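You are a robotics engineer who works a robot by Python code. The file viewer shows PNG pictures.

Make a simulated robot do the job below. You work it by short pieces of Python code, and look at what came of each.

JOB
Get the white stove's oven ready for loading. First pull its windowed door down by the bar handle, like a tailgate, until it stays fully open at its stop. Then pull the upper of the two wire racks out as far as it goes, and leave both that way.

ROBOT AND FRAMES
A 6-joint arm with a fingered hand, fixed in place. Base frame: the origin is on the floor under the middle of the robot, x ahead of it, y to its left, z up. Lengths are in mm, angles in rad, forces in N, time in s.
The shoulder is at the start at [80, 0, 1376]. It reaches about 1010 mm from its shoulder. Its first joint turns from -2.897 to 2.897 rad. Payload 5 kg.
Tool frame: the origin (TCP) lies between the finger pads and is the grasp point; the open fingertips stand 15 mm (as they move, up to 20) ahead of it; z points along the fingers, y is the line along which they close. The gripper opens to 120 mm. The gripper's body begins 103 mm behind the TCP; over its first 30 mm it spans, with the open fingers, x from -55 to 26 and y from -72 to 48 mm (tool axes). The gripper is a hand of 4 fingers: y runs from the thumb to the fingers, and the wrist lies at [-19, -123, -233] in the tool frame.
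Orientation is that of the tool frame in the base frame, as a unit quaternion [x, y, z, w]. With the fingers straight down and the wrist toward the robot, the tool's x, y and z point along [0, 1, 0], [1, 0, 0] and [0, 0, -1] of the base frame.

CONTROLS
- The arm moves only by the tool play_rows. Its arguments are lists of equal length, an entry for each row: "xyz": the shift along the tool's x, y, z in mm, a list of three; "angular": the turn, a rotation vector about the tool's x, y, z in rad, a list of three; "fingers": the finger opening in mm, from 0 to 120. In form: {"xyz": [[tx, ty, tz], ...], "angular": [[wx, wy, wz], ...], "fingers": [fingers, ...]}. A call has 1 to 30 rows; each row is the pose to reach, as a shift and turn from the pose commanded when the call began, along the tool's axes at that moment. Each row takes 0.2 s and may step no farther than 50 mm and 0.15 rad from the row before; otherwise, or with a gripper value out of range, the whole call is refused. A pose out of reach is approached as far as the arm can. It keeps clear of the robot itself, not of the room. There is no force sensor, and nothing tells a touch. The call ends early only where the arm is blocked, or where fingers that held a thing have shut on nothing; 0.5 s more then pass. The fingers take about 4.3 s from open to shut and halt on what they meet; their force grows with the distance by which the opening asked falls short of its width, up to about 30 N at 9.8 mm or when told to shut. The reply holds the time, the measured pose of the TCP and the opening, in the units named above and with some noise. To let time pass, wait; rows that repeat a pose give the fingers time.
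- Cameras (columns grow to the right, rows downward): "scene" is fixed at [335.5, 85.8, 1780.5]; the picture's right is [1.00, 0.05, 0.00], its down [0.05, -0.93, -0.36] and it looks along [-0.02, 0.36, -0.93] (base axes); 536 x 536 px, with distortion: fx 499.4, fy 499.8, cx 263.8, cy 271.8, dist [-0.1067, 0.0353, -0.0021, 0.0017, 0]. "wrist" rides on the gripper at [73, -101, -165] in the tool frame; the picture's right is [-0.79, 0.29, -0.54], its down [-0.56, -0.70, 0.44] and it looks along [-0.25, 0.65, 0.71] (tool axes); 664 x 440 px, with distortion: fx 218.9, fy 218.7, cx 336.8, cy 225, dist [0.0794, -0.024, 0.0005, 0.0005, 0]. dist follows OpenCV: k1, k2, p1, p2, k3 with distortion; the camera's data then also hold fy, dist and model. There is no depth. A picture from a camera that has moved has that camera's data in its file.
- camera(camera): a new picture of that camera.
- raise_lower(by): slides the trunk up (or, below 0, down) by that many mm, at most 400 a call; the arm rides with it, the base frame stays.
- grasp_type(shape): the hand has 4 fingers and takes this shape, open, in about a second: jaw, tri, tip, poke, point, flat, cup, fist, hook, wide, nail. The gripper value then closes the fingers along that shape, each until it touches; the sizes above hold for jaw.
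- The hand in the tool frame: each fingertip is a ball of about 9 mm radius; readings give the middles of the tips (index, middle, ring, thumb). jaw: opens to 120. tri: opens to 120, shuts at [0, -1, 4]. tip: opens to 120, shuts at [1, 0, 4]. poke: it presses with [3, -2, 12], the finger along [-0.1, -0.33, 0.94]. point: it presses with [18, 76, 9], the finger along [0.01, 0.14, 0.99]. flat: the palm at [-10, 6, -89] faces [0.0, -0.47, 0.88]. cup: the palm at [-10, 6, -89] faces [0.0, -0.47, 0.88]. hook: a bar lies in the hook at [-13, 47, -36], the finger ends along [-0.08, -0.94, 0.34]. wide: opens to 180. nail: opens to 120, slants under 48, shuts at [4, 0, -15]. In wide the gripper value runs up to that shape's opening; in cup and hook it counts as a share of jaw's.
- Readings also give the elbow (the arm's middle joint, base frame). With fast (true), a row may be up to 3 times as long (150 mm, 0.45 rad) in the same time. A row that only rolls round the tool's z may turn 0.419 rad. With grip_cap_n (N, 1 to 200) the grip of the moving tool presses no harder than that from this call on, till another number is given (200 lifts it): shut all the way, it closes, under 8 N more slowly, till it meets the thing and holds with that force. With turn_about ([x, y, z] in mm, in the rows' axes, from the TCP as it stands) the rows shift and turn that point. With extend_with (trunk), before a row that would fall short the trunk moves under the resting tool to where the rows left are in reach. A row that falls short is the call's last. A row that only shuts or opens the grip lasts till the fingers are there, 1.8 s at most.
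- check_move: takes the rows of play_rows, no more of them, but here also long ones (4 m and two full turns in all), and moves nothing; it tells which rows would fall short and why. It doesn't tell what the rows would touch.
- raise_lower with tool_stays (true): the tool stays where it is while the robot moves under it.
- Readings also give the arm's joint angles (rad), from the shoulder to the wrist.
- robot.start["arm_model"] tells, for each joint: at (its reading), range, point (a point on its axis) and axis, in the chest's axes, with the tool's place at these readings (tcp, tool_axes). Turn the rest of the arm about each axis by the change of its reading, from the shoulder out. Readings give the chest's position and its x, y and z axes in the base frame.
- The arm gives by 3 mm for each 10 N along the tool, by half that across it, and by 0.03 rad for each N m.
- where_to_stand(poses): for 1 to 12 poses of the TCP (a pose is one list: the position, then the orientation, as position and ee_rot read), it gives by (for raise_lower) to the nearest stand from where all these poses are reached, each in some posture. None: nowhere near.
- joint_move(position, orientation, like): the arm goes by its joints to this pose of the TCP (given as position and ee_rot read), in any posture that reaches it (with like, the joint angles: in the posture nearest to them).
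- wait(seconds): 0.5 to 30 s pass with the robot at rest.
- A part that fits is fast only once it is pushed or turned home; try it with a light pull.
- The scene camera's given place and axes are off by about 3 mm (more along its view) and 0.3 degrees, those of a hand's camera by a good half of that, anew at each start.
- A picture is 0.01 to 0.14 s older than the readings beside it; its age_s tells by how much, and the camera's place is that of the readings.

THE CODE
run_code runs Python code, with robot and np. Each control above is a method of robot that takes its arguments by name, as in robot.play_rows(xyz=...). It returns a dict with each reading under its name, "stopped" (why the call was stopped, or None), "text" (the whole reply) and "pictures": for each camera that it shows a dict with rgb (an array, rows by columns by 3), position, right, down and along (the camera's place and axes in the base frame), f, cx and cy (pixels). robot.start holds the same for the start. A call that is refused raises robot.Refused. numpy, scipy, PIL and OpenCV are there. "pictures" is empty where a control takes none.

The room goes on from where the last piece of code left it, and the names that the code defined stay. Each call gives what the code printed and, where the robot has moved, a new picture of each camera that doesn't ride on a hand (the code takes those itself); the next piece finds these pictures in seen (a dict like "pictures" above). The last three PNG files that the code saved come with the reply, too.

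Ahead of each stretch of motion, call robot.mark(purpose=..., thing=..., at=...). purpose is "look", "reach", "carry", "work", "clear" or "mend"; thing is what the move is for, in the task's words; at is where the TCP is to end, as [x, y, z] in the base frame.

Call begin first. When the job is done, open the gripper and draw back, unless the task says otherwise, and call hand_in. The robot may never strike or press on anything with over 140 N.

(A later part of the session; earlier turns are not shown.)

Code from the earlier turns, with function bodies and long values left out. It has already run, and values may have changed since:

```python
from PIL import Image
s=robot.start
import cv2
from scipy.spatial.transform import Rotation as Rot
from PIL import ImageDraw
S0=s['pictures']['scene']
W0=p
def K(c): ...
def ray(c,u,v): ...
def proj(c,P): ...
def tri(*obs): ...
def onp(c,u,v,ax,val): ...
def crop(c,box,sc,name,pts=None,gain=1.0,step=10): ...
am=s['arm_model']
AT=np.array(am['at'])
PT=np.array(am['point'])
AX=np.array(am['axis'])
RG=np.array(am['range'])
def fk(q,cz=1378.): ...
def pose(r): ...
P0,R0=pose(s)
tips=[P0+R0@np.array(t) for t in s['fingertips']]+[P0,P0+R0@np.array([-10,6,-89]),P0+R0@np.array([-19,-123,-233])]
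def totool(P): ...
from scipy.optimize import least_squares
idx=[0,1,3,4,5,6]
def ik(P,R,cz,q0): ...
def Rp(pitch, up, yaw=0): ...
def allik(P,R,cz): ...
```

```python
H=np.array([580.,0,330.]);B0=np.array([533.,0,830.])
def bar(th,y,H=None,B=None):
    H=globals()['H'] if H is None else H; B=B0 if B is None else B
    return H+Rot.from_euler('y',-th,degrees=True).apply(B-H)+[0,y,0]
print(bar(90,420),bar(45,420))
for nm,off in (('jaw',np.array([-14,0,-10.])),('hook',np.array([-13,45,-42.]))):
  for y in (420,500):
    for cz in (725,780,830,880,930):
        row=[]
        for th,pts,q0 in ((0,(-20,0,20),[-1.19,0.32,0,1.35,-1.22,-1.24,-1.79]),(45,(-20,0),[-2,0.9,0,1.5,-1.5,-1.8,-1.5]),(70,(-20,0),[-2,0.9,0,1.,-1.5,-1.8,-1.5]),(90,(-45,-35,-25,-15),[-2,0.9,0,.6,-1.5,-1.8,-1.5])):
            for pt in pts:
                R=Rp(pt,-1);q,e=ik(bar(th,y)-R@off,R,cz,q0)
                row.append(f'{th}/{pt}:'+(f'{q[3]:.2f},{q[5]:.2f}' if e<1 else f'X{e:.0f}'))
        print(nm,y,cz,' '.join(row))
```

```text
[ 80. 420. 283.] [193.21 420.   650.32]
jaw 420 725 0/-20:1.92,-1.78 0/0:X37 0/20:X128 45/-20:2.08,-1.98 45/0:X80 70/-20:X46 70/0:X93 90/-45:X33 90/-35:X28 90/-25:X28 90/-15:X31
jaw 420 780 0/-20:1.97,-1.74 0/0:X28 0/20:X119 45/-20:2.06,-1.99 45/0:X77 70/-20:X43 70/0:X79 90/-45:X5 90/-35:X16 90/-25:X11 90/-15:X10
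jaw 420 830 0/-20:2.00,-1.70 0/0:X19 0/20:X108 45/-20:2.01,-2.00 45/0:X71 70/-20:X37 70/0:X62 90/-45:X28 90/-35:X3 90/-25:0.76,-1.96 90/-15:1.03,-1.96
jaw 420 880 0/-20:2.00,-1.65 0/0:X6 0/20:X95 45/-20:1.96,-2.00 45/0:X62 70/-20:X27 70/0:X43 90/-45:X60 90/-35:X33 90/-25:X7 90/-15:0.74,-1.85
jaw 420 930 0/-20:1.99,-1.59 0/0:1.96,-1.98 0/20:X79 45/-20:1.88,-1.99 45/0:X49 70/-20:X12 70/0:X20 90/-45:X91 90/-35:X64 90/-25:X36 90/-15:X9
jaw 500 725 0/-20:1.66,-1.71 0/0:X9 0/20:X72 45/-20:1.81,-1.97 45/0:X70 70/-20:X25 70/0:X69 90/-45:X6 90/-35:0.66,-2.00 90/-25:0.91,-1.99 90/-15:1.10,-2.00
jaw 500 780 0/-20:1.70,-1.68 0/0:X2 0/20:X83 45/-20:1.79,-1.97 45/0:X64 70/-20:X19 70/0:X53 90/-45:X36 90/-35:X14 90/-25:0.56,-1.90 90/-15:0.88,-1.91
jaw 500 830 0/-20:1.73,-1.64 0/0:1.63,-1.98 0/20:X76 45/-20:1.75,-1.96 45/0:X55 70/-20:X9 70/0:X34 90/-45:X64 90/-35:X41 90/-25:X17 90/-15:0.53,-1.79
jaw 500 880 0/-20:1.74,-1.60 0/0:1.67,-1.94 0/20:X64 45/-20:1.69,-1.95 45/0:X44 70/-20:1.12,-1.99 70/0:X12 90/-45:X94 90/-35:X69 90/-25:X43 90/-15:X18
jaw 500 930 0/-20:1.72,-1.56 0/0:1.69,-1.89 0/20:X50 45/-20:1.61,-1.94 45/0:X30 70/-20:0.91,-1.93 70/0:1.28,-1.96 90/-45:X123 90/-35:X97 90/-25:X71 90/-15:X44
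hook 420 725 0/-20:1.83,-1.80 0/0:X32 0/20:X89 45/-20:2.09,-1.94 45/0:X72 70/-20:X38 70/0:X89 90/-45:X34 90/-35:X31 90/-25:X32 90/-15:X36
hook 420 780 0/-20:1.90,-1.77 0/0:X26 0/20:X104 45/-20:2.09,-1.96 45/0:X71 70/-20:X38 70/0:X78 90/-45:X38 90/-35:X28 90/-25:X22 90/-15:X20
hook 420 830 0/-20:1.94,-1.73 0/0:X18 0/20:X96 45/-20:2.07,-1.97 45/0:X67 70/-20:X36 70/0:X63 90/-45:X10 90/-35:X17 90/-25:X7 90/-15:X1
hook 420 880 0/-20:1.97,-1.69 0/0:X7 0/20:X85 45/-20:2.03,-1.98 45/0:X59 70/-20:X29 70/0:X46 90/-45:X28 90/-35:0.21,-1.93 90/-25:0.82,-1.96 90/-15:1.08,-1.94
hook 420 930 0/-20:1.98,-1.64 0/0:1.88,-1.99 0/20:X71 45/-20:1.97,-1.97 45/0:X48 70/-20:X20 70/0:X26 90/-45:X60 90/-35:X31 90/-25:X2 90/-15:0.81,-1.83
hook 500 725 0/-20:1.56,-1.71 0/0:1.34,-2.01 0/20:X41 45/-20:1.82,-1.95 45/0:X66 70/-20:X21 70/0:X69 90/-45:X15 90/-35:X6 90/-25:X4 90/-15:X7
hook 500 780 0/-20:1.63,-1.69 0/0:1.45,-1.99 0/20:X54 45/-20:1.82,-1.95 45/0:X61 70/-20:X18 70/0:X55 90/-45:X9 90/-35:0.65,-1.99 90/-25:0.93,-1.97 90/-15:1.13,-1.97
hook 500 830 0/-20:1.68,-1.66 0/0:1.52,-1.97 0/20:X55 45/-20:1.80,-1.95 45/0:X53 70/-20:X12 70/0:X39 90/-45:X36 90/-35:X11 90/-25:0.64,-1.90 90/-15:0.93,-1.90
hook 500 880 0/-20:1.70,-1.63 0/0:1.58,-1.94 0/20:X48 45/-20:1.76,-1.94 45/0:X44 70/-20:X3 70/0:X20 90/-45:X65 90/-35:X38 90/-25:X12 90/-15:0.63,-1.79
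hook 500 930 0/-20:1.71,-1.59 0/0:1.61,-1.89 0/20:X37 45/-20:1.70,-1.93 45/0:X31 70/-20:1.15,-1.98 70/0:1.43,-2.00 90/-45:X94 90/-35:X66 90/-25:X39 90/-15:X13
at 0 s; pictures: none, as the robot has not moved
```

```python
def Ru(pitch,yaw=0):
    # underhand; yaw about the closing axis, toward +y
    return Rp(pitch,-1)@Rot.from_euler('y',-yaw,degrees=True).as_matrix()
print(Ru(0,15))
WR=np.array([-19.2,-122.9,-233.]);HA=np.array([0,.6018,.7987])
L1=np.linalg.norm(PT[3]-PT[1]);L2=np.linalg.norm(PT[5]-PT[3]);print(L1,L2)
def quick(P,R,cz):
    w=P+R@WR-np.array([80,0,cz-3.9]);r=np.hypot(w[0],w[1]);D=np.linalg.norm(w)
    if D>L1+L2-1: return D,9,None
    el=np.arctan2(w[2],r);a=np.arccos((L1**2+D*D-L2**2)/(2*L1*D));b=np.arccos((L2**2+D*D-L1**2)/(2*L2*D))
    off=np.arcsin(AX[4][2])-np.arcsin((PT[5]-PT[3])[2]/L2)
    f=el+b+off;u=w[:2]/r
    return D,np.arccos(np.r_[u*np.cos(f),np.sin(f)]@(R@HA)),np.array([80,0,cz-3.9])+L1*np.r_[u*np.cos(el-a),np.sin(el-a)]
print(quick(P0,R0,1378))
for nm,off in (('jaw',np.array([-7,0,-10.])),('hook',np.array([-13,45,-42.]))):
 for yaw in (0,10,20):
  for y in (460,515):
    for cz in (740,780,820,860):
        row=[]
        for th,pt in ((0,0),(15,-10),(30,-20),(45,-28),(60,-33),(70,-35),(80,-32),(90,-25),(90,-35)):
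            R=Ru(pt,yaw);D,a,_=quick(bar(th,y)-R@off,R,cz);row.append(f'{th}/{pt}:{D:.0f},{a:.2f}')
        print(nm,yaw,y,cz,' '.join(row))
```

```text
[[ 0.26  0.    0.97]
 [-0.97  0.    0.26]
 [ 0.   -1.    0.  ]]
408.92890580148526 342.04164951069924
(np.float64(673.9269532704881), np.float64(1.9606473015657822), array([  77.29,  350.69, 1163.79]))
jaw 0 460 740 0/0:568,2.08 15/-10:502,1.99 30/-20:476,1.88 45/-28:500,1.87 60/-33:560,1.97 70/-35:612,2.03 80/-32:657,2.07 90/-25:691,2.02 90/-35:720,2.03
jaw 0 460 780 0/0:554,2.06 15/-10:491,1.98 30/-20:474,1.88 45/-28:508,1.89 60/-33:577,1.98 70/-35:633,2.04 80/-32:681,2.06 90/-25:717,1.97 90/-35:747,1.97
jaw 0 460 820 0/0:543,2.03 15/-10:484,1.96 30/-20:476,1.87 45/-28:519,1.89 60/-33:595,1.99 70/-35:655,2.04 80/-32:706,2.03 90/-25:744,1.88 90/-35:775,9.00
jaw 0 460 860 0/0:534,2.00 15/-10:480,1.93 30/-20:480,1.86 45/-28:533,1.90 60/-33:616,2.00 70/-35:680,2.03 80/-32:733,1.99 90/-25:772,9.00 90/-35:805,9.00
jaw 0 515 740 0/0:615,2.00 15/-10:554,1.96 30/-20:531,1.87 45/-28:552,1.87 60/-33:607,1.94 70/-35:655,2.00 80/-32:698,2.01 90/-25:730,1.93 90/-35:757,9.00
jaw 0 515 780 0/0:602,1.99 15/-10:545,1.94 30/-20:529,1.86 45/-28:559,1.87 60/-33:622,1.95 70/-35:675,2.00 80/-32:720,1.99 90/-25:754,9.00 90/-35:783,9.00
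jaw 0 515 820 0/0:591,1.96 15/-10:538,1.92 30/-20:530,1.85 45/-28:569,1.87 60/-33:640,1.96 70/-35:696,1.99 80/-32:744,1.94 90/-25:780,9.00 90/-35:810,9.00
jaw 0 515 860 0/0:583,1.93 15/-10:535,1.90 30/-20:535,1.84 45/-28:582,1.88 60/-33:659,1.96 70/-35:719,1.98 80/-32:770,9.00 90/-25:807,9.00 90/-35:838,9.00
jaw 10 460 740 0/0:537,2.10 15/-10:466,2.00 30/-20:437,1.85 45/-28:463,1.80 60/-33:527,1.87 70/-35:581,1.93 80/-32:629,1.97 90/-25:664,1.93 90/-35:694,1.94
jaw 10 460 780 0/0:522,2.08 15/-10:454,1.98 30/-20:435,1.83 45/-28:471,1.81 60/-33:544,1.88 70/-35:603,1.93 80/-32:654,1.96 90/-25:691,1.89 90/-35:722,1.91
jaw 10 460 820 0/0:510,2.04 15/-10:447,1.95 30/-20:437,1.82 45/-28:483,1.81 60/-33:564,1.89 70/-35:627,1.94 80/-32:680,1.94 90/-25:719,1.84 90/-35:751,9.00
jaw 10 460 860 0/0:501,2.00 15/-10:442,1.91 30/-20:442,1.80 45/-28:498,1.81 60/-33:586,1.89 70/-35:652,1.93 80/-32:708,1.91 90/-25:748,1.74 90/-35:782,9.00
jaw 10 515 740 0/0:582,2.01 15/-10:517,1.95 30/-20:492,1.82 45/-28:515,1.78 60/-33:573,1.84 70/-35:623,1.89 80/-32:668,1.91 90/-25:701,1.86 90/-35:729,1.87
jaw 10 515 780 0/0:568,1.99 15/-10:507,1.92 30/-20:490,1.81 45/-28:522,1.78 60/-33:589,1.84 70/-35:644,1.89 80/-32:692,1.90 90/-25:727,1.81 90/-35:756,9.00
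jaw 10 515 820 0/0:557,1.96 15/-10:500,1.89 30/-20:491,1.79 45/-28:533,1.78 60/-33:607,1.85 70/-35:666,1.89 80/-32:716,1.87 90/-25:754,9.00 90/-35:784,9.00
jaw 10 515 860 0/0:549,1.92 15/-10:496,1.86 30/-20:496,1.77 45/-28:546,1.78 60/-33:628,1.85 70/-35:690,1.88 80/-32:743,1.83 90/-25:782,9.00 90/-35:813,9.00
jaw 20 460 740 0/0:510,2.14 15/-10:432,2.04 30/-20:399,1.84 45/-28:424,1.75 60/-33:491,1.79 70/-35:548,1.83 80/-32:598,1.86 90/-25:635,1.83 90/-35:665,1.84
jaw 20 460 780 0/0:495,2.11 15/-10:420,2.01 30/-20:397,1.82 45/-28:433,1.74 60/-33:510,1.79 70/-35:571,1.83 80/-32:624,1.85 90/-25:663,1.80 90/-35:694,1.82
jaw 20 460 820 0/0:482,2.07 15/-10:412,1.97 30/-20:398,1.79 45/-28:446,1.73 60/-33:531,1.79 70/-35:596,1.83 80/-32:651,1.84 90/-25:692,1.76 90/-35:724,1.79
jaw 20 460 860 0/0:472,2.02 15/-10:407,1.92 30/-20:403,1.75 45/-28:461,1.72 60/-33:553,1.79 70/-35:622,1.82 80/-32:680,1.82 90/-25:722,1.71 90/-35:755,9.00
jaw 20 515 740 0/0:554,2.04 15/-10:483,1.97 30/-20:454,1.80 45/-28:476,1.72 60/-33:537,1.74 70/-35:589,1.78 80/-32:636,1.80 90/-25:671,1.76 90/-35:699,1.77
jaw 20 515 780 0/0:540,2.01 15/-10:472,1.93 30/-20:451,1.78 45/-28:484,1.71 60/-33:553,1.74 70/-35:610,1.78 80/-32:660,1.79 90/-25:697,1.73 90/-35:727,1.75
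jaw 20 515 820 0/0:528,1.97 15/-10:465,1.90 30/-20:453,1.75 45/-28:495,1.70 60/-33:573,1.74 70/-35:634,1.77 80/-32:686,1.77 90/-25:725,1.68 90/-35:756,9.00
jaw 20 515 860 0/0:519,1.93 15/-10:461,1.85 30/-20:458,1.72 45/-28:509,1.68 60/-33:594,1.73 70/-35:659,1.77 80/-32:713,1.75 90/-25:753,9.00 90/-35:786,9.00
hook 0 460 740 0/0:595,2.06 15/-10:517,2.00 30/-20:477,1.87 45/-28:486,1.85 60/-33:535,1.94 70/-35:581,2.01 80/-32:621,2.07 90/-25:650,2.06 90/-35:680,2.06
hook 0 460 780 0/0:579,2.05 15/-10:504,1.99 30/-20:470,1.87 45/-28:490,1.86 60/-33:548,1.96 70/-35:599,2.03 80/-32:643,2.07 90/-25:674,2.03 90/-35:705,2.05
hook 0 460 820 0/0:565,2.03 15/-10:493,1.97 30/-20:467,1.87 45/-28:497,1.87 60/-33:564,1.98 70/-35:620,2.04 80/-32:666,2.06 90/-25:700,1.99 90/-35:732,2.01
hook 0 460 860 0/0:553,2.00 15/-10:485,1.95 30/-20:468,1.86 45/-28:507,1.88 60/-33:582,1.99 70/-35:642,2.05 80/-32:691,2.04 90/-25:727,1.93 90/-35:761,9.00
hook 0 515 740 0/0:639,1.98 15/-10:568,1.96 30/-20:531,1.86 45/-28:539,1.85 60/-33:584,1.92 70/-35:626,1.99 80/-32:663,2.03 90/-25:691,1.99 90/-35:719,2.01
hook 0 515 780 0/0:624,1.97 15/-10:555,1.95 30/-20:525,1.86 45/-28:542,1.86 60/-33:596,1.94 70/-35:643,2.00 80/-32:684,2.02 90/-25:713,1.95 90/-35:743,1.97
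hook 0 515 820 0/0:611,1.96 15/-10:545,1.93 30/-20:522,1.85 45/-28:549,1.86 60/-33:610,1.95 70/-35:662,2.00 80/-32:706,2.00 90/-25:738,1.89 90/-35:769,9.00
hook 0 515 860 0/0:600,1.93 15/-10:538,1.91 30/-20:522,1.84 45/-28:558,1.87 60/-33:627,1.95 70/-35:683,2.00 80/-32:730,1.97 90/-25:763,9.00 90/-35:795,9.00
hook 10 460 740 0/0:571,2.08 15/-10:488,2.02 30/-20:444,1.85 45/-28:454,1.79 60/-33:505,1.85 70/-35:553,1.91 80/-32:595,1.97 90/-25:626,1.95 90/-35:656,1.96
hook 10 460 780 0/0:553,2.06 15/-10:473,2.00 30/-20:437,1.84 45/-28:458,1.79 60/-33:519,1.86 70/-35:573,1.92 80/-32:618,1.96 90/-25:651,1.93 90/-35:683,1.94
hook 10 460 820 0/0:539,2.04 15/-10:462,1.97 30/-20:434,1.83 45/-28:465,1.80 60/-33:536,1.87 70/-35:594,1.93 80/-32:642,1.96 90/-25:677,1.89 90/-35:710,1.92
hook 10 460 860 0/0:526,2.01 15/-10:453,1.94 30/-20:434,1.81 45/-28:476,1.80 60/-33:555,1.88 70/-35:617,1.93 80/-32:668,1.94 90/-25:705,1.85 90/-35:739,1.88
hook 10 515 740 0/0:613,1.99 15/-10:538,1.95 30/-20:498,1.83 45/-28:506,1.77 60/-33:553,1.82 70/-35:597,1.88 80/-32:637,1.92 90/-25:665,1.89 90/-35:694,1.90
hook 10 515 780 0/0:597,1.97 15/-10:524,1.94 30/-20:492,1.82 45/-28:510,1.78 60/-33:566,1.83 70/-35:615,1.88 80/-32:658,1.91 90/-25:688,1.86 90/-35:719,1.88
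hook 10 515 820 0/0:584,1.95 15/-10:514,1.91 30/-20:489,1.80 45/-28:517,1.77 60/-33:581,1.84 70/-35:635,1.89 80/-32:681,1.90 90/-25:714,1.82 90/-35:745,1.84
hook 10 515 860 0/0:573,1.92 15/-10:506,1.88 30/-20:489,1.78 45/-28:526,1.77 60/-33:599,1.84 70/-35:657,1.89 80/-32:705,1.88 90/-25:740,1.76 90/-35:773,9.00
hook 20 460 740 0/0:550,2.11 15/-10:462,2.06 30/-20:413,1.86 45/-28:420,1.75 60/-33:474,1.77 70/-35:524,1.82 80/-32:567,1.86 90/-25:599,1.84 90/-35:630,1.84
hook 20 460 780 0/0:532,2.09 15/-10:446,2.03 30/-20:405,1.84 45/-28:425,1.74 60/-33:488,1.78 70/-35:544,1.82 80/-32:591,1.85 90/-25:625,1.82 90/-35:657,1.83
hook 20 460 820 0/0:517,2.06 15/-10:434,2.00 30/-20:401,1.81 45/-28:432,1.73 60/-33:506,1.78 70/-35:566,1.82 80/-32:616,1.85 90/-25:652,1.79 90/-35:686,1.82
hook 20 460 860 0/0:504,2.02 15/-10:425,1.95 30/-20:401,1.78 45/-28:443,1.72 60/-33:525,1.78 70/-35:590,1.82 80/-32:642,1.83 90/-25:681,1.75 90/-35:715,1.79
hook 20 515 740 0/0:591,2.01 15/-10:511,1.98 30/-20:467,1.82 45/-28:473,1.72 60/-33:521,1.74 70/-35:567,1.77 80/-32:607,1.80 90/-25:637,1.78 90/-35:666,1.78
hook 20 515 780 0/0:575,1.99 15/-10:496,1.95 30/-20:460,1.80 45/-28:477,1.71 60/-33:534,1.74 70/-35:585,1.77 80/-32:629,1.80 90/-25:661,1.75 90/-35:692,1.77
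hook 20 515 820 0/0:561,1.96 15/-10:485,1.92 30/-20:456,1.77 45/-28:484,1.70 60/-33:550,1.74 70/-35:606,1.77 80/-32:653,1.78 90/-25:687,1.72 90/-35:719,1.75
hook 20 515 860 0/0:549,1.93 15/-10:477,1.88 30/-20:456,1.74 45/-28:494,1.69 60/-33:568,1.73 70/-35:628,1.77 80/-32:678,1.77 90/-25:715,1.68 90/-35:748,1.71
at 0 s; pictures: none, as the robot has not moved
```

```python
from scipy.spatial.transform import Slerp
Pc,Rc=P0.copy(),R0.copy(); last=s
def rows(ps,fing):
    xyz=[(Rc.T@(np.array(P)-Pc)).tolist() for P,R in ps]
    ang=[Rot.from_matrix(Rc.T@R).as_rotvec().tolist() for P,R in ps]
    f=[float(fing)]*len(ps) if np.isscalar(fing) else [float(x) for x in fing]
    return dict(xyz=xyz,angular=ang,fingers=f)
def show(r):
    P,R=pose(r)
    print('t',r['time_s'],'stop',r['stopped'],'P',P,'err',P-Pc,'rot',np.degrees(Rot.from_matrix(R@Rc.T).as_rotvec()),'gap',r['finger_gap'])
    print('  q',r['joint angles'],'elbow',r['elbow'],'chest',r['chest position'][2],'tips',r['fingertips'])
def play(ps,fing,**kw):
    global Pc,Rc,last
    r=robot.play_rows(**rows(ps,fing),**kw); last=r
    Pc,Rc=np.array(ps[-1][0],float),ps[-1][1]
    show(r)
    if r['stopped']: print(r['text'])
    return r
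def sync(r):
    global Pc,Rc,last
    Pc,Rc=pose(r); last=r
def ease(n,k=.2):
    t=(np.arange(n)+.5)/n; v=np.minimum(1,np.minimum(t,1-t)/k); return np.cumsum(v)/v.sum()
def line(P1,R1,n,Pa=None,Ra=None,k=.2):
    Pa=Pc if Pa is None else np.array(Pa,float); Ra=Rc if Ra is None else Ra
    rv=Rot.from_matrix(Ra.T@R1).as_rotvec()
    return [(Pa+(np.array(P1)-Pa)*t,Ra@Rot.from_rotvec(rv*t).as_matrix()) for t in ease(n,k)]
def wp(): return robot.camera(camera='wrist')['pictures']['wrist']
def sp(): return robot.camera(camera='scene')['pictures']['scene']
def big(c,name,sc=2,gain=1.0,pts=None): crop(c,(0,0,c['rgb'].shape[1],c['rgb'].shape[0]),sc,name,gain=gain,step=50,pts=pts)
YG=490;YAW=12;OFF=np.array([0,0,-12.])
def pit(th): return np.interp(th,[0,15,30,45,60,80,95],[-6,-13,-19,-24,-28,-28,-24])
def grip(th):
    R=Ru(pit(th),YAW); return bar(th,YG)-R@OFF,R
Pg,Rg=grip(0); Ppre=Pg-75*Rg[:,2]; print(Pg,Ppre)
Pup=Ppre+[0,0,220]
rv=Rot.from_matrix(Rc.T@Rg).as_rotvec(); print(rv,np.linalg.norm(rv))
path=line(Pup,Rg,27,k=.15)
q=np.array(s['joint angles'])
for P,R in path[::3]+path[-1:]:
    q,e=ik(P,R,1378,q);print(q,round(e,1))
print(robot.check_move(**rows(path,60))['text'])
def pl(P,R): return list(map(float,P))+list(map(float,Rot.from_matrix(R).as_quat()))
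print(robot.where_to_stand(poses=[pl(*grip(t)) for t in (0,10,20,30,40,50,60,70,80,90,93)])['text'])
for th in range(0,96,8):
    q,e=ik(*grip(th),780,q);print(th,q,round(e,1),fk(q,780)[2][[3,5]].round().tolist())
```

```text
[544.67 492.49 831.23] [471.71 476.9  823.56]
[0.21 2.21 1.99] 2.9870198695374737
[-1.58  0.93  0.    1.14 -0.71 -1.96  1.27] 0.0
[-1.54  0.82  0.    1.34 -0.7  -1.98  1.43] 0.0
[-1.49  0.68  0.    1.59 -0.68 -1.96  1.72] 0.0
[-1.45  0.55  0.    1.76 -0.67 -1.89  2.05] 0.0
[-1.41  0.44  0.    1.87 -0.67 -1.79  2.41] 0.0
[-1.38  0.35  0.    1.91 -0.7  -1.68  2.79] 0.0
[-1.29  0.31  0.    1.98 -0.67 -1.63  3.  ] 37.8
[-1.13  0.28  0.    2.1  -0.53 -1.63  3.  ] 122.9
[-0.94  0.22  0.    2.16 -0.33 -1.51  3.  ] 193.8
[-0.85  0.15  0.    2.16 -0.2  -1.35  3.  ] 207.4
would fall short: row 18, 19, 20, 21, 22, 23, 24, 25, 26, 27 (row 18: joint 6 at its end (1 is at the shoulder); short by 3.0 mm and 0.035 rad; another posture of the arm reaches the last pose; with extend_with the robot looks for a place from which the rows are in reach)
fingertips at the last pose, as now bent (base frame): [[483.0, 469.0, 976.0], [480.0, 490.0, 975.0], [470.0, 511.0, 974.0], [465.0, 476.0, 1112.0]]
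by: None
0 [-1.11  1.06  0.    1.94 -0.85 -2.01  3.  ] 85.6 [[248.0, 334.0, 611.0], [287.0, 412.0, 941.0]]
8 [-1.25  1.    0.    2.05 -1.   -2.01  3.  ] 75.0 [[195.0, 344.0, 588.0], [218.0, 412.0, 922.0]]
16 [-1.39  0.93  0.    2.13 -1.13 -2.    3.  ] 73.5 [[142.0, 344.0, 564.0], [154.0, 407.0, 900.0]]
24 [-1.53  0.84  0.    2.21 -1.26 -1.97  3.  ] 82.8 [[92.0, 329.0, 535.0], [94.0, 399.0, 869.0]]
32 [-1.67  0.75  0.    2.26 -1.37 -1.96  3.  ] 102.1 [[50.0, 305.0, 506.0], [42.0, 387.0, 838.0]]
40 [-1.79  0.67  0.    2.29 -1.45 -1.96  3.  ] 129.6 [[19.0, 276.0, 481.0], [-2.0, 374.0, 808.0]]
48 [-1.89  0.59  0.    2.3  -1.51 -1.98  3.  ] 163.5 [[-0.0, 245.0, 459.0], [-38.0, 362.0, 778.0]]
56 [-1.97  0.51  0.    2.29 -1.55 -2.01  3.  ] 201.8 [[-10.0, 215.0, 440.0], [-67.0, 352.0, 748.0]]
64 [-2.01  0.43  0.    2.28 -1.54 -2.01  3.  ] 243.0 [[-7.0, 184.0, 421.0], [-83.0, 344.0, 714.0]]
72 [-2.03  0.35  0.    2.27 -1.49 -2.01  3.  ] 286.1 [[2.0, 157.0, 407.0], [-88.0, 340.0, 681.0]]
80 [-2.02  0.28  0.    2.24 -1.41 -2.01  3.  ] 330.1 [[15.0, 135.0, 396.0], [-84.0, 342.0, 649.0]]
88 [-1.96  0.22  0.    2.21 -1.28 -2.01  3.  ] 371.9 [[31.0, 118.0, 388.0], [-63.0, 349.0, 622.0]]
at 0 s; pictures: scene
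```

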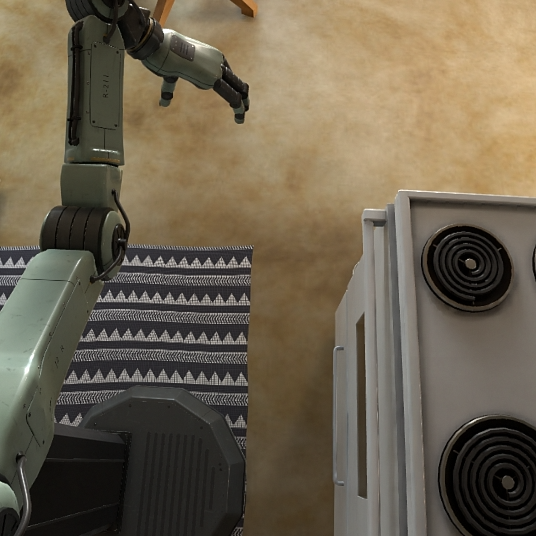

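```python
q=np.array([-1.19,1,0,1.8,-1.0,-1.9,-2.5])
for th in range(0,96,8):
    q,e=ik(*grip(th),780,q);print(th,q,round(e,1),fk(q,780)[2][[3,5]].round().tolist(),robot.where_to_stand(poses=[pl(*grip(th))])['text'], robot.where_to_stand(poses=[pl(*grip(th)),pl(*grip(90))])['text'])
```

```text
0 [-1.13  1.07  0.    1.77 -0.82 -1.92 -2.91] 0.0 [[242.0, 339.0, 616.0], [301.0, 463.0, 929.0]] by: -200.0 by: -600.0
8 [-1.27  0.99  0.    1.89 -0.98 -1.91 -2.94] 0.0 [[188.0, 344.0, 584.0], [226.0, 463.0, 903.0]] by: -200.0 by: -600.0
16 [-1.41  0.89  0.    1.98 -1.13 -1.88 -2.92] 0.0 [[134.0, 336.0, 549.0], [154.0, 463.0, 866.0]] by: -200.0 by: -600.0
24 [-1.55  0.78  0.    2.02 -1.27 -1.85 -2.86] 0.0 [[85.0, 314.0, 515.0], [88.0, 463.0, 823.0]] by: -200.0 by: -600.0
32 [-1.69  0.67  0.    2.02 -1.38 -1.82 -2.75] 0.0 [[47.0, 282.0, 482.0], [26.0, 463.0, 771.0]] by: -300.0 by: -600.0
40 [-1.8   0.57  0.    1.97 -1.47 -1.82 -2.6 ] 0.0 [[23.0, 245.0, 454.0], [-28.0, 463.0, 713.0]] by: -300.0 by: -600.0
48 [-1.89  0.48  0.    1.88 -1.52 -1.83 -2.43] 0.0 [[9.0, 211.0, 433.0], [-74.0, 463.0, 649.0]] by: -400.0 by: -600.0
56 [-1.96  0.42  0.    1.76 -1.54 -1.86 -2.25] 0.0 [[3.0, 184.0, 419.0], [-113.0, 463.0, 581.0]] by: -500.0 by: -600.0
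64 [-2.02  0.38  0.    1.6  -1.53 -1.89 -2.05] 0.0 [[-1.0, 168.0, 412.0], [-142.0, 463.0, 512.0]] by: -600.0 by: -600.0
72 [-2.05  0.37  0.    1.42 -1.47 -1.91 -1.84] 0.0 [[-5.0, 161.0, 410.0], [-162.0, 463.0, 445.0]] by: -600.0 by: -600.0
80 [-2.07  0.38  0.    1.19 -1.4  -1.9  -1.62] 0.0 [[-10.0, 164.0, 413.0], [-173.0, 463.0, 376.0]] by: -600.0 by: -600.0
88 [-2.07  0.42  0.    0.95 -1.3  -1.84 -1.39] 0.0 [[-17.0, 178.0, 421.0], [-173.0, 463.0, 315.0]] by: -600.0 by: -600.0
at 0 s; pictures: scene
```

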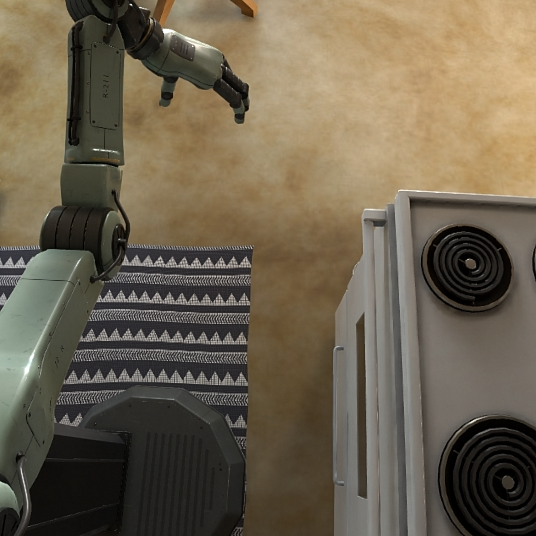

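```python
pts=fk(s['joint angles'],1381)[2]
print(proj(S0,pts))
E=pts[3]
for uv in [(40,245),(122,240),(129,240),(46,212),(80,206)]: print('elbow',onp(S0,uv[0]+2.8,uv[1],2,E[2])-E)
for uv in [(61,170),(122,170),(64,150),(124,150)]: print('fore',onp(S0,uv[0]+2.8,uv[1],2,1190))
for uv in [(103,283),(75,345),(55,400),(55,430),(30,490),(30,520)]:
    o,d=ray(S0,uv[0]+2.8,uv[1]); a=pts[1];n=np.cross([1,0,0],E-a); print('upper',o+d*((a-o)@n)/(d@n))
crop(S0,(0,140,180,536),3,'a.png',pts=proj(S0,pts)-[2.8,0],gain=1.5,step=20)
```

```text
[[-203.1   584.87]
 [ -77.9   550.33]
 [  -4.97  425.83]
 [  85.3   243.53]
 [  95.62  165.51]
 [  99.07   -0.71]
 [ 137.33   30.88]]
elbow [-59.99  -5.19   0.03]
elbow [54.41  7.91  0.03]
elbow [64.11  8.41  0.03]
elbow [-62.29  45.81   0.03]
elbow [-14.39  57.41   0.03]
fore [  35.   448.6 1190. ]
fore [ 122.6  451.8 1190. ]
fore [  32.3  481.9 1190. ]
fore [ 120.1  484.8 1190. ]
upper [ 130.15  279.36 1206.86]
upper [ 130.36  189.1  1261.81]
upper [ 134.76  126.69 1299.8 ]
upper [ 146.7    98.42 1317.01]
upper [ 146.15   47.88 1347.77]
upper [ 155.8    26.73 1360.64]
at 0 s; pictures: a.png
```

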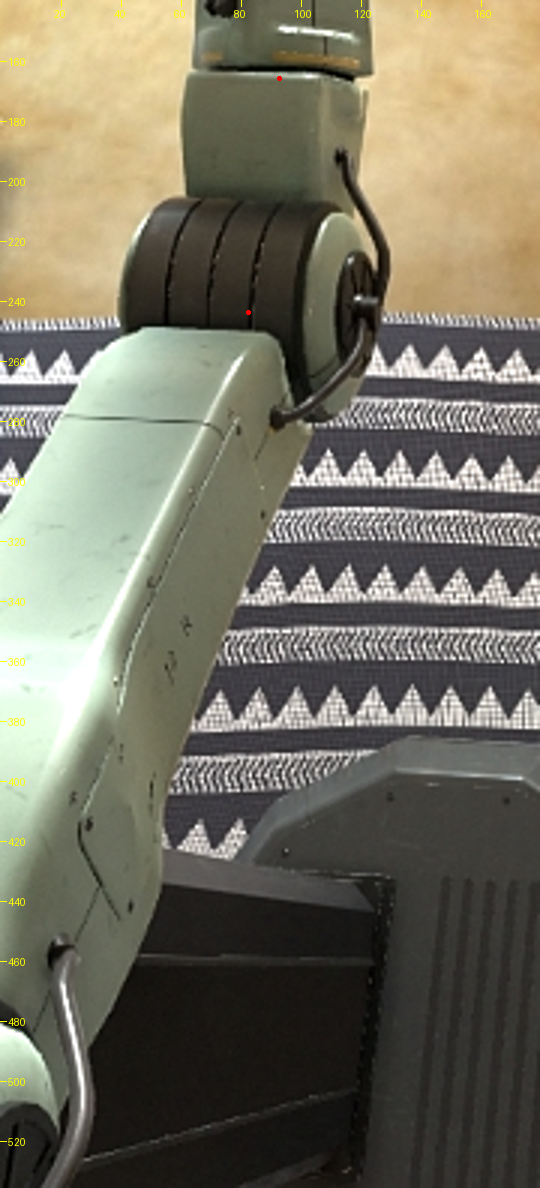

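```python
def clear_door(th,P,R,cz,H_=np.array([580.,0,330])):
    D,a,E=quick(P,R,cz)
    if E is None: return D,a,np.nan
    Sh=np.array([80,0,cz-4.]);W=P+R@WR
    sph=[(Sh+(E-Sh)*t,r) for t,r in zip(np.linspace(0,1,11),[75,70,65,60,56,56,56,56,56,58,68])]+[(E+(W-E)*t,52) for t in np.linspace(.2,1,5)]
    best=1e9
    for c,r in sph:
        c=H_+Rot.from_euler('y',th,degrees=True).apply(c-H_)
        d=np.linalg.norm(c-np.clip(c,[568,-135,325],[603,600,865]))-r;best=min(best,d)
    return D,a,best
for YG,YAW in ((490,12),(520,10),(520,5)):
  print(YG,YAW)
  for cz in (740,780,850,900,950,1000,1050,1150):
    print(cz,' | '.join('%d: %.0f %.2f c%.0f'%((th,)+clear_door(th,*grip(th),cz)) for th in (0,30,50,60,70,75,80,85,90)))
```

```text
490 12
740 0: 548 1.95 c222 | 30: 467 1.84 c153 | 50: 502 1.84 c28 | 60: 543 1.87 c9 | 70: 588 1.91 c-8 | 75: 613 1.92 c-10 | 80: 639 1.92 c-9 | 85: 661 1.90 c-11 | 90: 684 1.86 c-6
780 0: 535 1.92 c222 | 30: 465 1.83 c147 | 50: 512 1.84 c41 | 60: 558 1.87 c14 | 70: 608 1.91 c-1 | 75: 635 1.91 c-2 | 80: 662 1.90 c-7 | 85: 686 1.87 c-3 | 90: 710 1.82 c28
850 0: 520 1.86 c222 | 30: 469 1.79 c155 | 50: 536 1.83 c57 | 60: 591 1.86 c24 | 70: 647 1.88 c10 | 75: 676 1.87 c6 | 80: 707 1.85 c21 | 85: 733 1.79 c68 | 90: 759 9.00 cnan
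900 0: 514 1.80 c222 | 30: 478 1.76 c164 | 50: 558 1.81 c60 | 60: 618 1.85 c30 | 70: 678 1.86 c16 | 75: 709 1.83 c33 | 80: 741 1.78 c87 | 85: 768 9.00 cnan | 90: 796 9.00 cnan
950 0: 513 1.73 c222 | 30: 492 1.72 c172 | 50: 583 1.79 c64 | 60: 647 1.83 c32 | 70: 711 1.81 c46 | 75: 744 1.76 c101 | 80: 777 9.00 cnan | 85: 806 9.00 cnan | 90: 834 9.00 cnan
1000 0: 517 1.65 c222 | 30: 511 1.68 c174 | 50: 611 1.77 c70 | 60: 679 1.80 c42 | 70: 746 1.74 c116 | 75: 780 9.00 cnan | 80: 814 9.00 cnan | 85: 844 9.00 cnan | 90: 873 9.00 cnan
1050 0: 526 1.57 c222 | 30: 533 1.64 c175 | 50: 642 1.74 c65 | 60: 714 1.76 c79 | 70: 782 9.00 cnan | 75: 818 9.00 cnan | 80: 853 9.00 cnan | 85: 883 9.00 cnan | 90: 913 9.00 cnan
1150 0: 557 1.39 c222 | 30: 589 1.55 c167 | 50: 711 1.66 c117 | 60: 787 9.00 cnan | 70: 860 9.00 cnan | 75: 897 9.00 cnan | 80: 934 9.00 cnan | 85: 965 9.00 cnan | 90: 997 9.00 cnan
520 10
740 0: 580 1.90 c223 | 30: 504 1.83 c153 | 50: 537 1.84 c29 | 60: 576 1.87 c12 | 70: 619 1.91 c0 | 75: 642 1.91 c-0 | 80: 667 1.90 c2 | 85: 689 1.88 c2 | 90: 710 1.84 c17
780 0: 568 1.88 c223 | 30: 502 1.82 c147 | 50: 547 1.84 c43 | 60: 590 1.87 c19 | 70: 638 1.90 c9 | 75: 663 1.90 c9 | 80: 689 1.88 c7 | 85: 713 1.85 c19 | 90: 736 1.79 c65
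850 0: 553 1.82 c223 | 30: 506 1.78 c155 | 50: 569 1.83 c60 | 60: 621 1.86 c31 | 70: 675 1.87 c18 | 75: 703 1.86 c23 | 80: 732 1.82 c54 | 85: 758 9.00 cnan | 90: 783 9.00 cnan
900 0: 548 1.76 c223 | 30: 515 1.75 c165 | 50: 590 1.81 c65 | 60: 647 1.84 c40 | 70: 704 1.84 c35 | 75: 735 1.80 c66 | 80: 765 9.00 cnan | 85: 792 9.00 cnan | 90: 819 9.00 cnan
950 0: 547 1.70 c223 | 30: 528 1.72 c174 | 50: 614 1.79 c71 | 60: 675 1.82 c41 | 70: 736 1.78 c79 | 75: 768 9.00 cnan | 80: 800 9.00 cnan | 85: 828 9.00 cnan | 90: 856 9.00 cnan
1000 0: 551 1.63 c223 | 30: 545 1.68 c175 | 50: 641 1.77 c76 | 60: 706 1.78 c62 | 70: 770 9.00 cnan | 75: 803 9.00 cnan | 80: 837 9.00 cnan | 85: 866 9.00 cnan | 90: 894 9.00 cnan
1050 0: 559 1.56 c223 | 30: 566 1.64 c176 | 50: 670 1.74 c75 | 60: 739 1.73 c112 | 70: 806 9.00 cnan | 75: 840 9.00 cnan | 80: 874 9.00 cnan | 85: 904 9.00 cnan | 90: 934 9.00 cnan
1150 0: 588 1.39 c223 | 30: 619 1.56 c167 | 50: 736 1.64 c147 | 60: 810 9.00 cnan | 70: 881 9.00 cnan | 75: 917 9.00 cnan | 80: 953 9.00 cnan | 85: 985 9.00 cnan | 90: 1015 9.00 cnan
520 5
740 0: 596 1.89 c224 | 30: 524 1.85 c153 | 50: 556 1.88 c29 | 60: 593 1.92 c14 | 70: 635 1.96 c5 | 75: 658 1.96 c5 | 80: 682 1.95 c8 | 85: 703 1.93 c10 | 90: 725 1.88 c34
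780 0: 585 1.87 c224 | 30: 521 1.84 c147 | 50: 565 1.88 c44 | 60: 607 1.92 c22 | 70: 653 1.95 c14 | 75: 678 1.95 c15 | 80: 704 1.93 c16 | 85: 727 1.89 c36 | 90: 750 1.79 c106
850 0: 570 1.82 c224 | 30: 525 1.82 c155 | 50: 586 1.88 c62 | 60: 637 1.91 c35 | 70: 690 1.92 c23 | 75: 718 1.90 c35 | 80: 746 1.84 c84 | 85: 771 9.00 cnan | 90: 796 9.00 cnan
900 0: 565 1.77 c224 | 30: 533 1.79 c165 | 50: 607 1.86 c68 | 60: 662 1.89 c46 | 70: 719 1.88 c47 | 75: 749 1.82 c101 | 80: 779 9.00 cnan | 85: 805 9.00 cnan | 90: 831 9.00 cnan
950 0: 565 1.72 c224 | 30: 546 1.76 c174 | 50: 630 1.85 c75 | 60: 690 1.87 c48 | 70: 750 9.00 cnan | 75: 781 9.00 cnan | 80: 813 9.00 cnan | 85: 841 9.00 cnan | 90: 868 9.00 cnan
1000 0: 568 1.66 c224 | 30: 563 1.73 c176 | 50: 656 1.82 c78 | 60: 720 1.83 c76 | 70: 783 9.00 cnan | 75: 816 9.00 cnan | 80: 849 9.00 cnan | 85: 877 9.00 cnan | 90: 906 9.00 cnan
1050 0: 576 1.59 c224 | 30: 584 1.70 c177 | 50: 685 1.79 c81 | 60: 753 9.00 cnan | 70: 818 9.00 cnan | 75: 852 9.00 cnan | 80: 886 9.00 cnan | 85: 916 9.00 cnan | 90: 945 9.00 cnan
1150 0: 605 1.44 c224 | 30: 635 1.61 c168 | 50: 750 9.00 cnan | 60: 823 9.00 cnan | 70: 893 9.00 cnan | 75: 928 9.00 cnan | 80: 964 9.00 cnan | 85: 995 9.00 cnan | 90: 1025 9.00 cnan
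at 0 s; pictures: none, as the robot has not moved
```

```python
YG,YAW=515,8
Pg,Rg=grip(0); Ppre=Pg-80*Rg[:,2]; Pup=Ppre+[0,0,232]; print(Pg,Ppre,Pup)
q0=np.array(s['joint angles']); q1,e=ik(Pup,Rg,1378,[-1.3,.5,0,1.6,-1,-1.2,-2]); print(q1,e)
ts=np.linspace(0,1,201); Rs=[fk(q0+(q1-q0)*t)[1] for t in ts]
cum=np.r_[0,np.cumsum([np.linalg.norm(Rot.from_matrix(a.T@b).as_rotvec()) for a,b in zip(Rs,Rs[1:])])]; print(cum[-1])
path=[]
for t in ease(28,.12):
    tt=np.interp(t*cum[-1],cum,ts); path.append((P0+(Pup-P0)*t,Rot.from_matrix(fk(q0+(q1-q0)*tt)[1]).as_matrix()))
q=q0
for P,R in path[::3]:
    q,e=ik(P,R,1378,q);print(q,round(e,1))
print(robot.check_move(**rows(path,60))['text'])
```

```text
[544.82 516.67 831.24] [466.03 505.54 822.96] [ 466.03  505.54 1054.96]
[-1.29  0.41  0.    1.68 -0.91 -1.53 -2.24] 5.029338317979822e-13
3.279632829492174
[-1.58  0.93  0.    1.13 -0.71 -1.96  1.24] 0.0
[-1.55  0.91  0.    1.17 -0.73 -1.93  0.91] 0.0
[-1.51  0.88  0.    1.22 -0.76 -1.89  0.47] 0.0
[-1.49  0.84  0.    1.26 -0.78 -1.84  0.04] 0.0
[-1.46  0.79  0.    1.32 -0.81 -1.79 -0.38] 0.0
[-1.44  0.72  0.    1.38 -0.84 -1.74 -0.79] 0.0
[-1.41  0.64  0.    1.46 -0.87 -1.69 -1.21] 0.0
[-1.37  0.55  0.    1.55 -0.89 -1.64 -1.63] 0.0
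[-1.32  0.45  0.    1.64 -0.9  -1.57 -2.05] 0.0
[-1.29  0.41  0.    1.68 -0.91 -1.53 -2.24] 0.0
would fall short: row 26, 27, 28 (row 26: joint 6 at its end (1 is at the shoulder); short by 1.0 mm and 0.977 rad; another posture of the arm reaches the last pose; with extend_with the robot looks for a place from which the rows are in reach)
fingertips at the last pose, as now bent (base frame): [[477.0, 497.0, 987.0], [475.0, 519.0, 986.0], [467.0, 540.0, 985.0], [460.0, 505.0, 1123.0]]
at 0 s; pictures: scene
```

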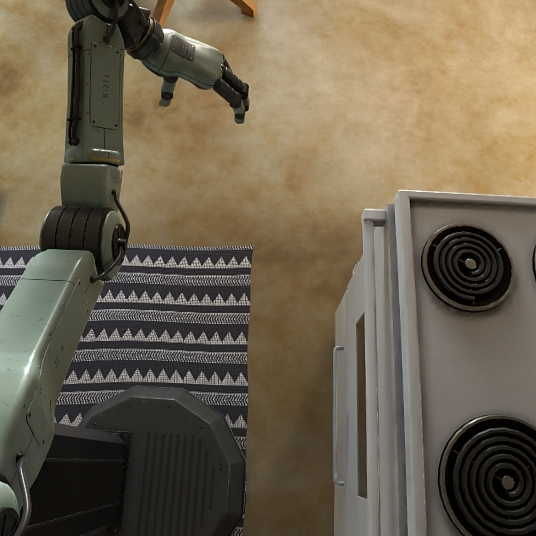

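```python
def rows(ps,fing):
    xyz=[(Rc.T@(np.array(P)-Pc)).tolist() for P,R in ps]
    ang=[];prev=np.zeros(3)
    for P,R in ps:
        v=Rot.from_matrix(Rc.T@R).as_rotvec();n=np.linalg.norm(v)
        if n>1:
            v2=v*(n-2*np.pi)/n
            if np.linalg.norm(v2-prev)<np.linalg.norm(v-prev): v=v2
        ang.append(v.tolist());prev=v
    f=[float(fing)]*len(ps) if np.isscalar(fing) else [float(x) for x in fing]
    return dict(xyz=xyz,angular=ang,fingers=f)
fg=np.linspace(120,70,28)
t=robot.check_move(**rows(path,fg))['text'];print(t)
if 'would fall short: row' not in t:
    robot.mark(purpose='reach',thing='oven door bar handle',at=[545,517,831])
    r=play(path,fg)
    W1=wp();big(W1,'w.png',pts=proj(W1,[bar(0,y) for y in range(-100,601,100)]))
```

```text
every row is in reach
fingertips at the last pose, as now bent (base frame): [[477.0, 497.0, 987.0], [475.0, 519.0, 986.0], [467.0, 540.0, 985.0], [460.0, 505.0, 1123.0]]
t 6.7 stop None P [ 463.4  504.5 1055.1] err [-2.63 -1.04  0.14] rot [-0.14  0.01 -0.31] gap 70.4
  q [-1.295, 0.405, 0.0, 1.672, -0.911, -1.531, -2.225] elbow [133.7, 191.4, 1017.1] chest 1378.0 tips [[7.8, 43.9, 5.0], [-13.6, 44.2, 4.3], [-34.5, 45.3, -0.2], [-0.7, -45.0, 4.4]]
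at 7 s; pictures: scene, w.png
```

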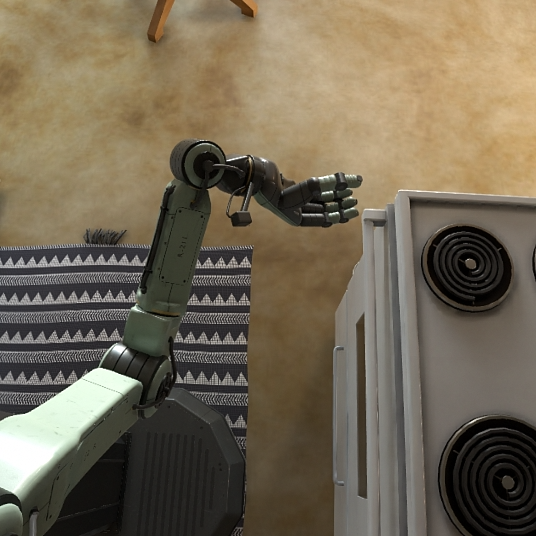

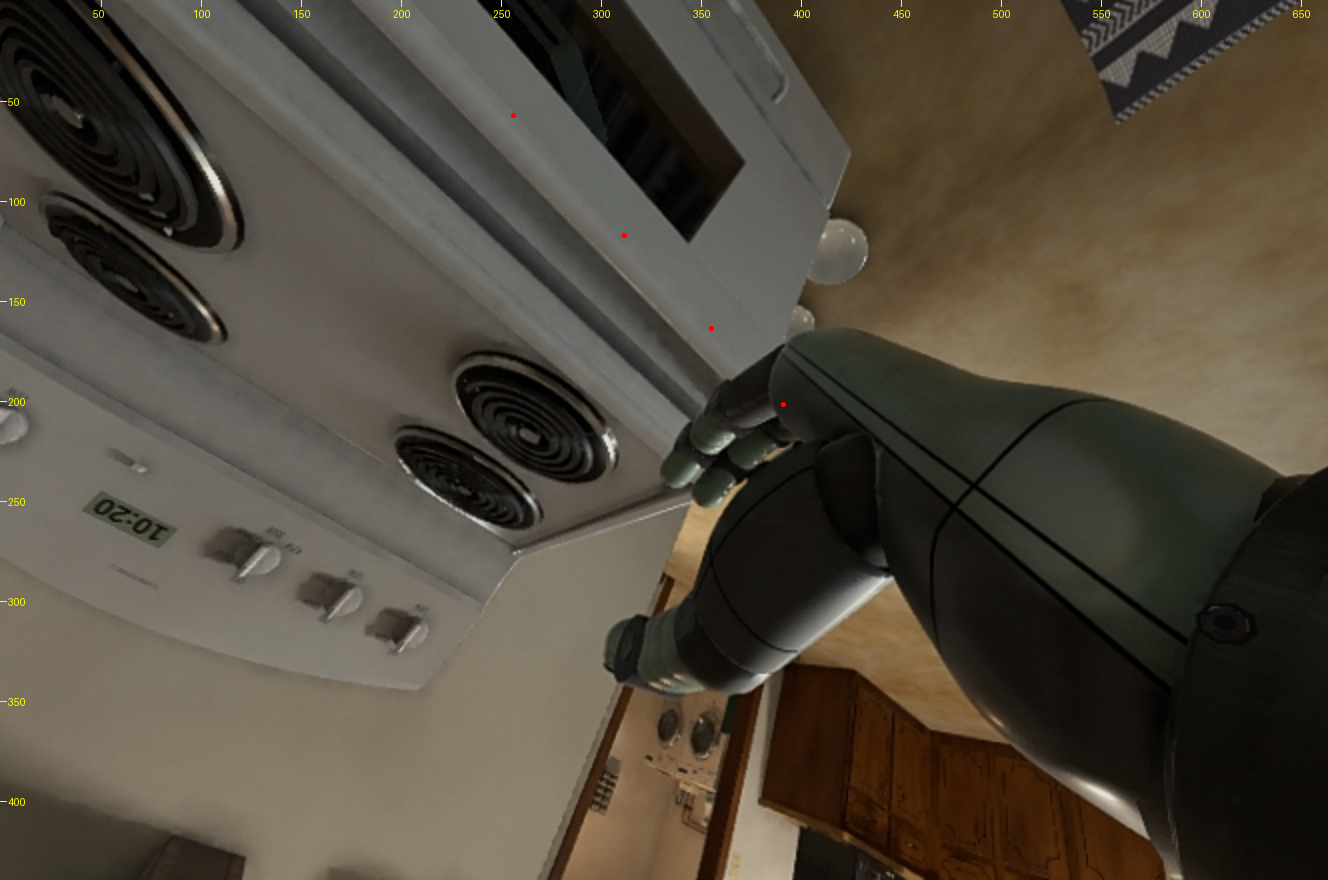

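```python
S1=seen['scene']; r1=r
def trunk(by,stay=False):
    global Pc,last
    r=robot.raise_lower(by=by,tool_stays=True) if stay else robot.raise_lower(by=by)
    if not stay: Pc=Pc+[0,0,by]
    last=r; show(r)
    if r['stopped']: print(r['text'])
    return r
r=trunk(-232)
W2=wp();big(W2,'w.png',pts=proj(W2,[bar(0,y) for y in range(100,601,50)]))
```

```text
t 10.1 stop None P [464.3 503.8 823.6] err [-1.73 -1.74  0.64] rot [-0.14 -0.1  -0.2 ] gap 70.4
  q [-1.295, 0.405, 0.0, 1.672, -0.911, -1.529, -2.225] elbow [130.8, 191.1, 783.4] chest 1149.1 tips [[7.8, 43.9, 5.0], [-13.6, 44.2, 4.3], [-34.5, 45.3, -0.2], [-0.7, -45.0, 4.4]]
at 10 s; pictures: scene, w.png
```

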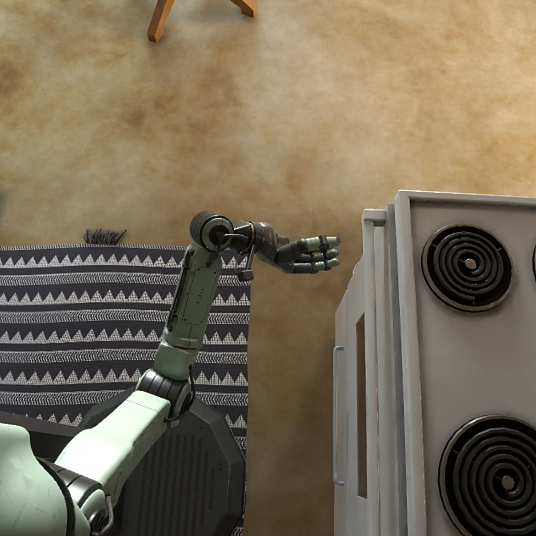

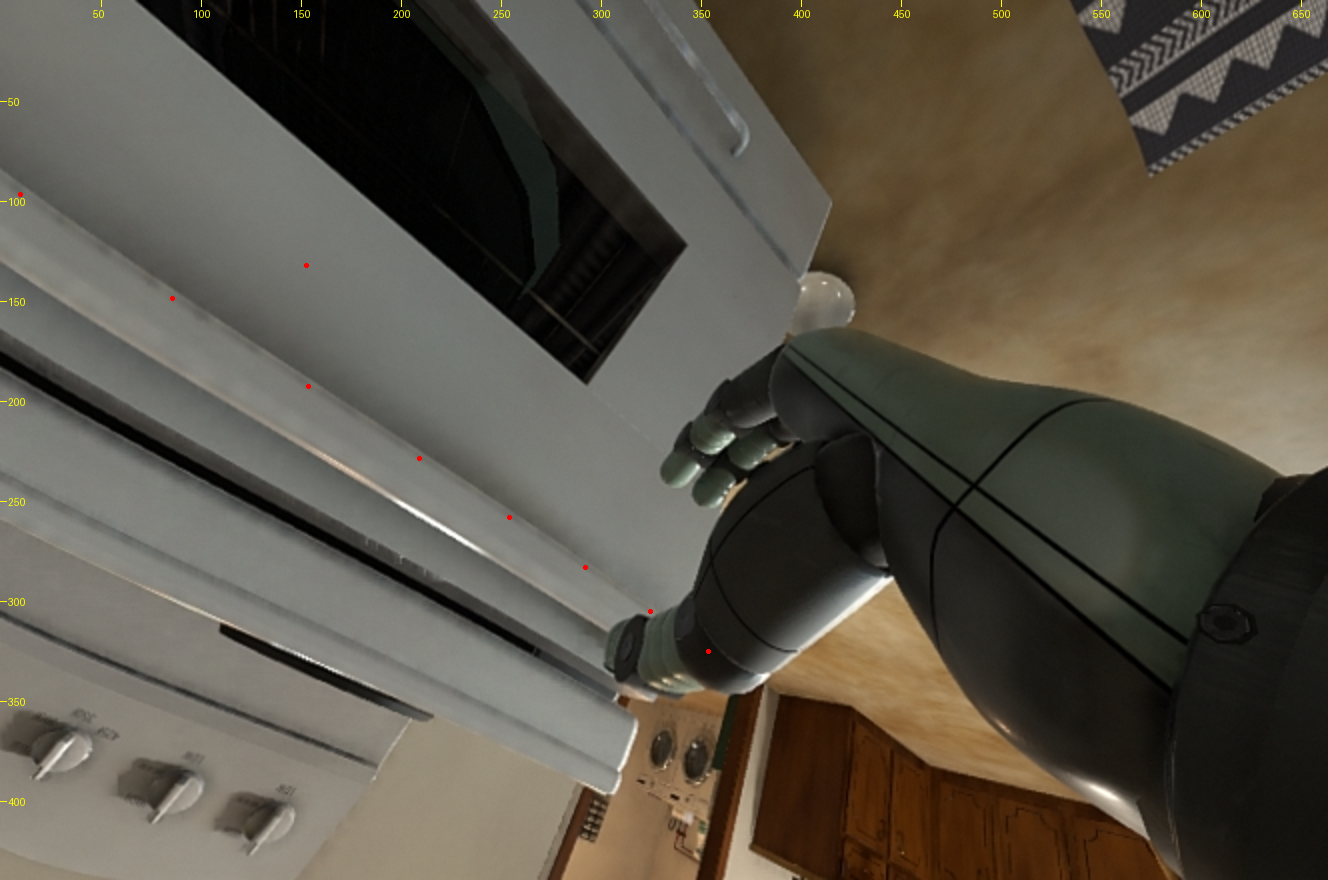

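```python
S2=seen['scene']; r2=r
def rect(c,o,a,b,na,nb):
    I,J=np.meshgrid(np.arange(na),np.arange(nb))
    P=np.array(o,float)+I[...,None]*np.array(a,float)+J[...,None]*np.array(b,float)
    Q=(P-c['position'])@np.array([c['right'],c['down'],c['along']]).T
    x=Q[...,0]/Q[...,2];y=Q[...,1]/Q[...,2];r2=x*x+y*y;k1,k2,p1,p2,_=c['dist']
    g=1+k1*r2+k2*r2*r2
    u=(x*g+2*p1*x*y+p2*(r2+2*x*x))*c['f']+c['cx'];v=(y*g+p1*(r2+2*y*y)+2*p2*x*y)*c['fy']+c['cy']
    u[(r2>3.5)|(Q[...,2]<0)]=-99
    return cv2.remap(c['rgb'],u.astype('f'),v.astype('f'),cv2.INTER_CUBIC)
def norm(a,lo=1,hi=99.5):
    a=a.astype(float);m=a.sum(2)>0;l,h=np.percentile(a[m],[lo,hi]);return np.clip((a-l)/(h-l)*255,0,255).astype(np.uint8)
ims=[]
for c in (W1,W2):
    im=Image.fromarray(norm(rect(c,[533,620,940],[0,-.7,0],[0,0,-.2],600,900)));d=ImageDraw.Draw(im)
    for z in range(770,940,10): d.line([0,(940-z)*5,8,(940-z)*5],fill='yellow');d.text((10,(940-z)*5-5),str(z),fill='yellow');d.line([296,(940-z)*5,304,(940-z)*5],fill='red')
    ims.append(np.array(im));print(c['position'])
Image.fromarray(np.hstack(ims)).save('a.png')
print('winTL',tri((W1,344.5,120.5),(W2,292.7,191.7)))
print('winBL',tri((W1,372,80.5),(W2,343,121.5),(W0,332,266)))
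print('doorBL',tri((W1,414,103.5),(W2,400,138),(W0,287,259.5)))
print('rug',tri((W1,557.5,61.5),(W2,574.5,87),(W0,168,312)),onp(W1,557.5,61.5,2,5),onp(W2,574.5,87,2,5),onp(W0,168,312,2,5),onp(S0,253.5,245.5,2,5))
P_,R_=pose(r2)
crop(S2,(280,190,420,300),8,'b.png',pts=proj(S2,[P_+R_@np.array(t) for t in r2['fingertips']]),gain=1.3)
crop(W2,(250,270,370,400),8,'c.png',gain=1.4)
```

```text
[ 302.1  412.  1138.8]
[302.4 410.5 906.9]
winTL (array([575. , 447.7, 700.7]), [1.0, 1.0])
winBL (array([576.3, 446.3, 473.2]), [2.6, 0.4, 2.9])
doorBL (array([581.1, 599.4, 311.5]), [5.0, 1.8, 5.0])
rug (array([266.8, 876.5,  -9.9]), [4.2, 1.3, 5.5]) [271.  872.4   5. ] [268.5 869.6   5. ] [259.8 872.7   5. ] [254.5 869.5   5. ]
at 10 s; pictures: a.png, b.png, c.png
```

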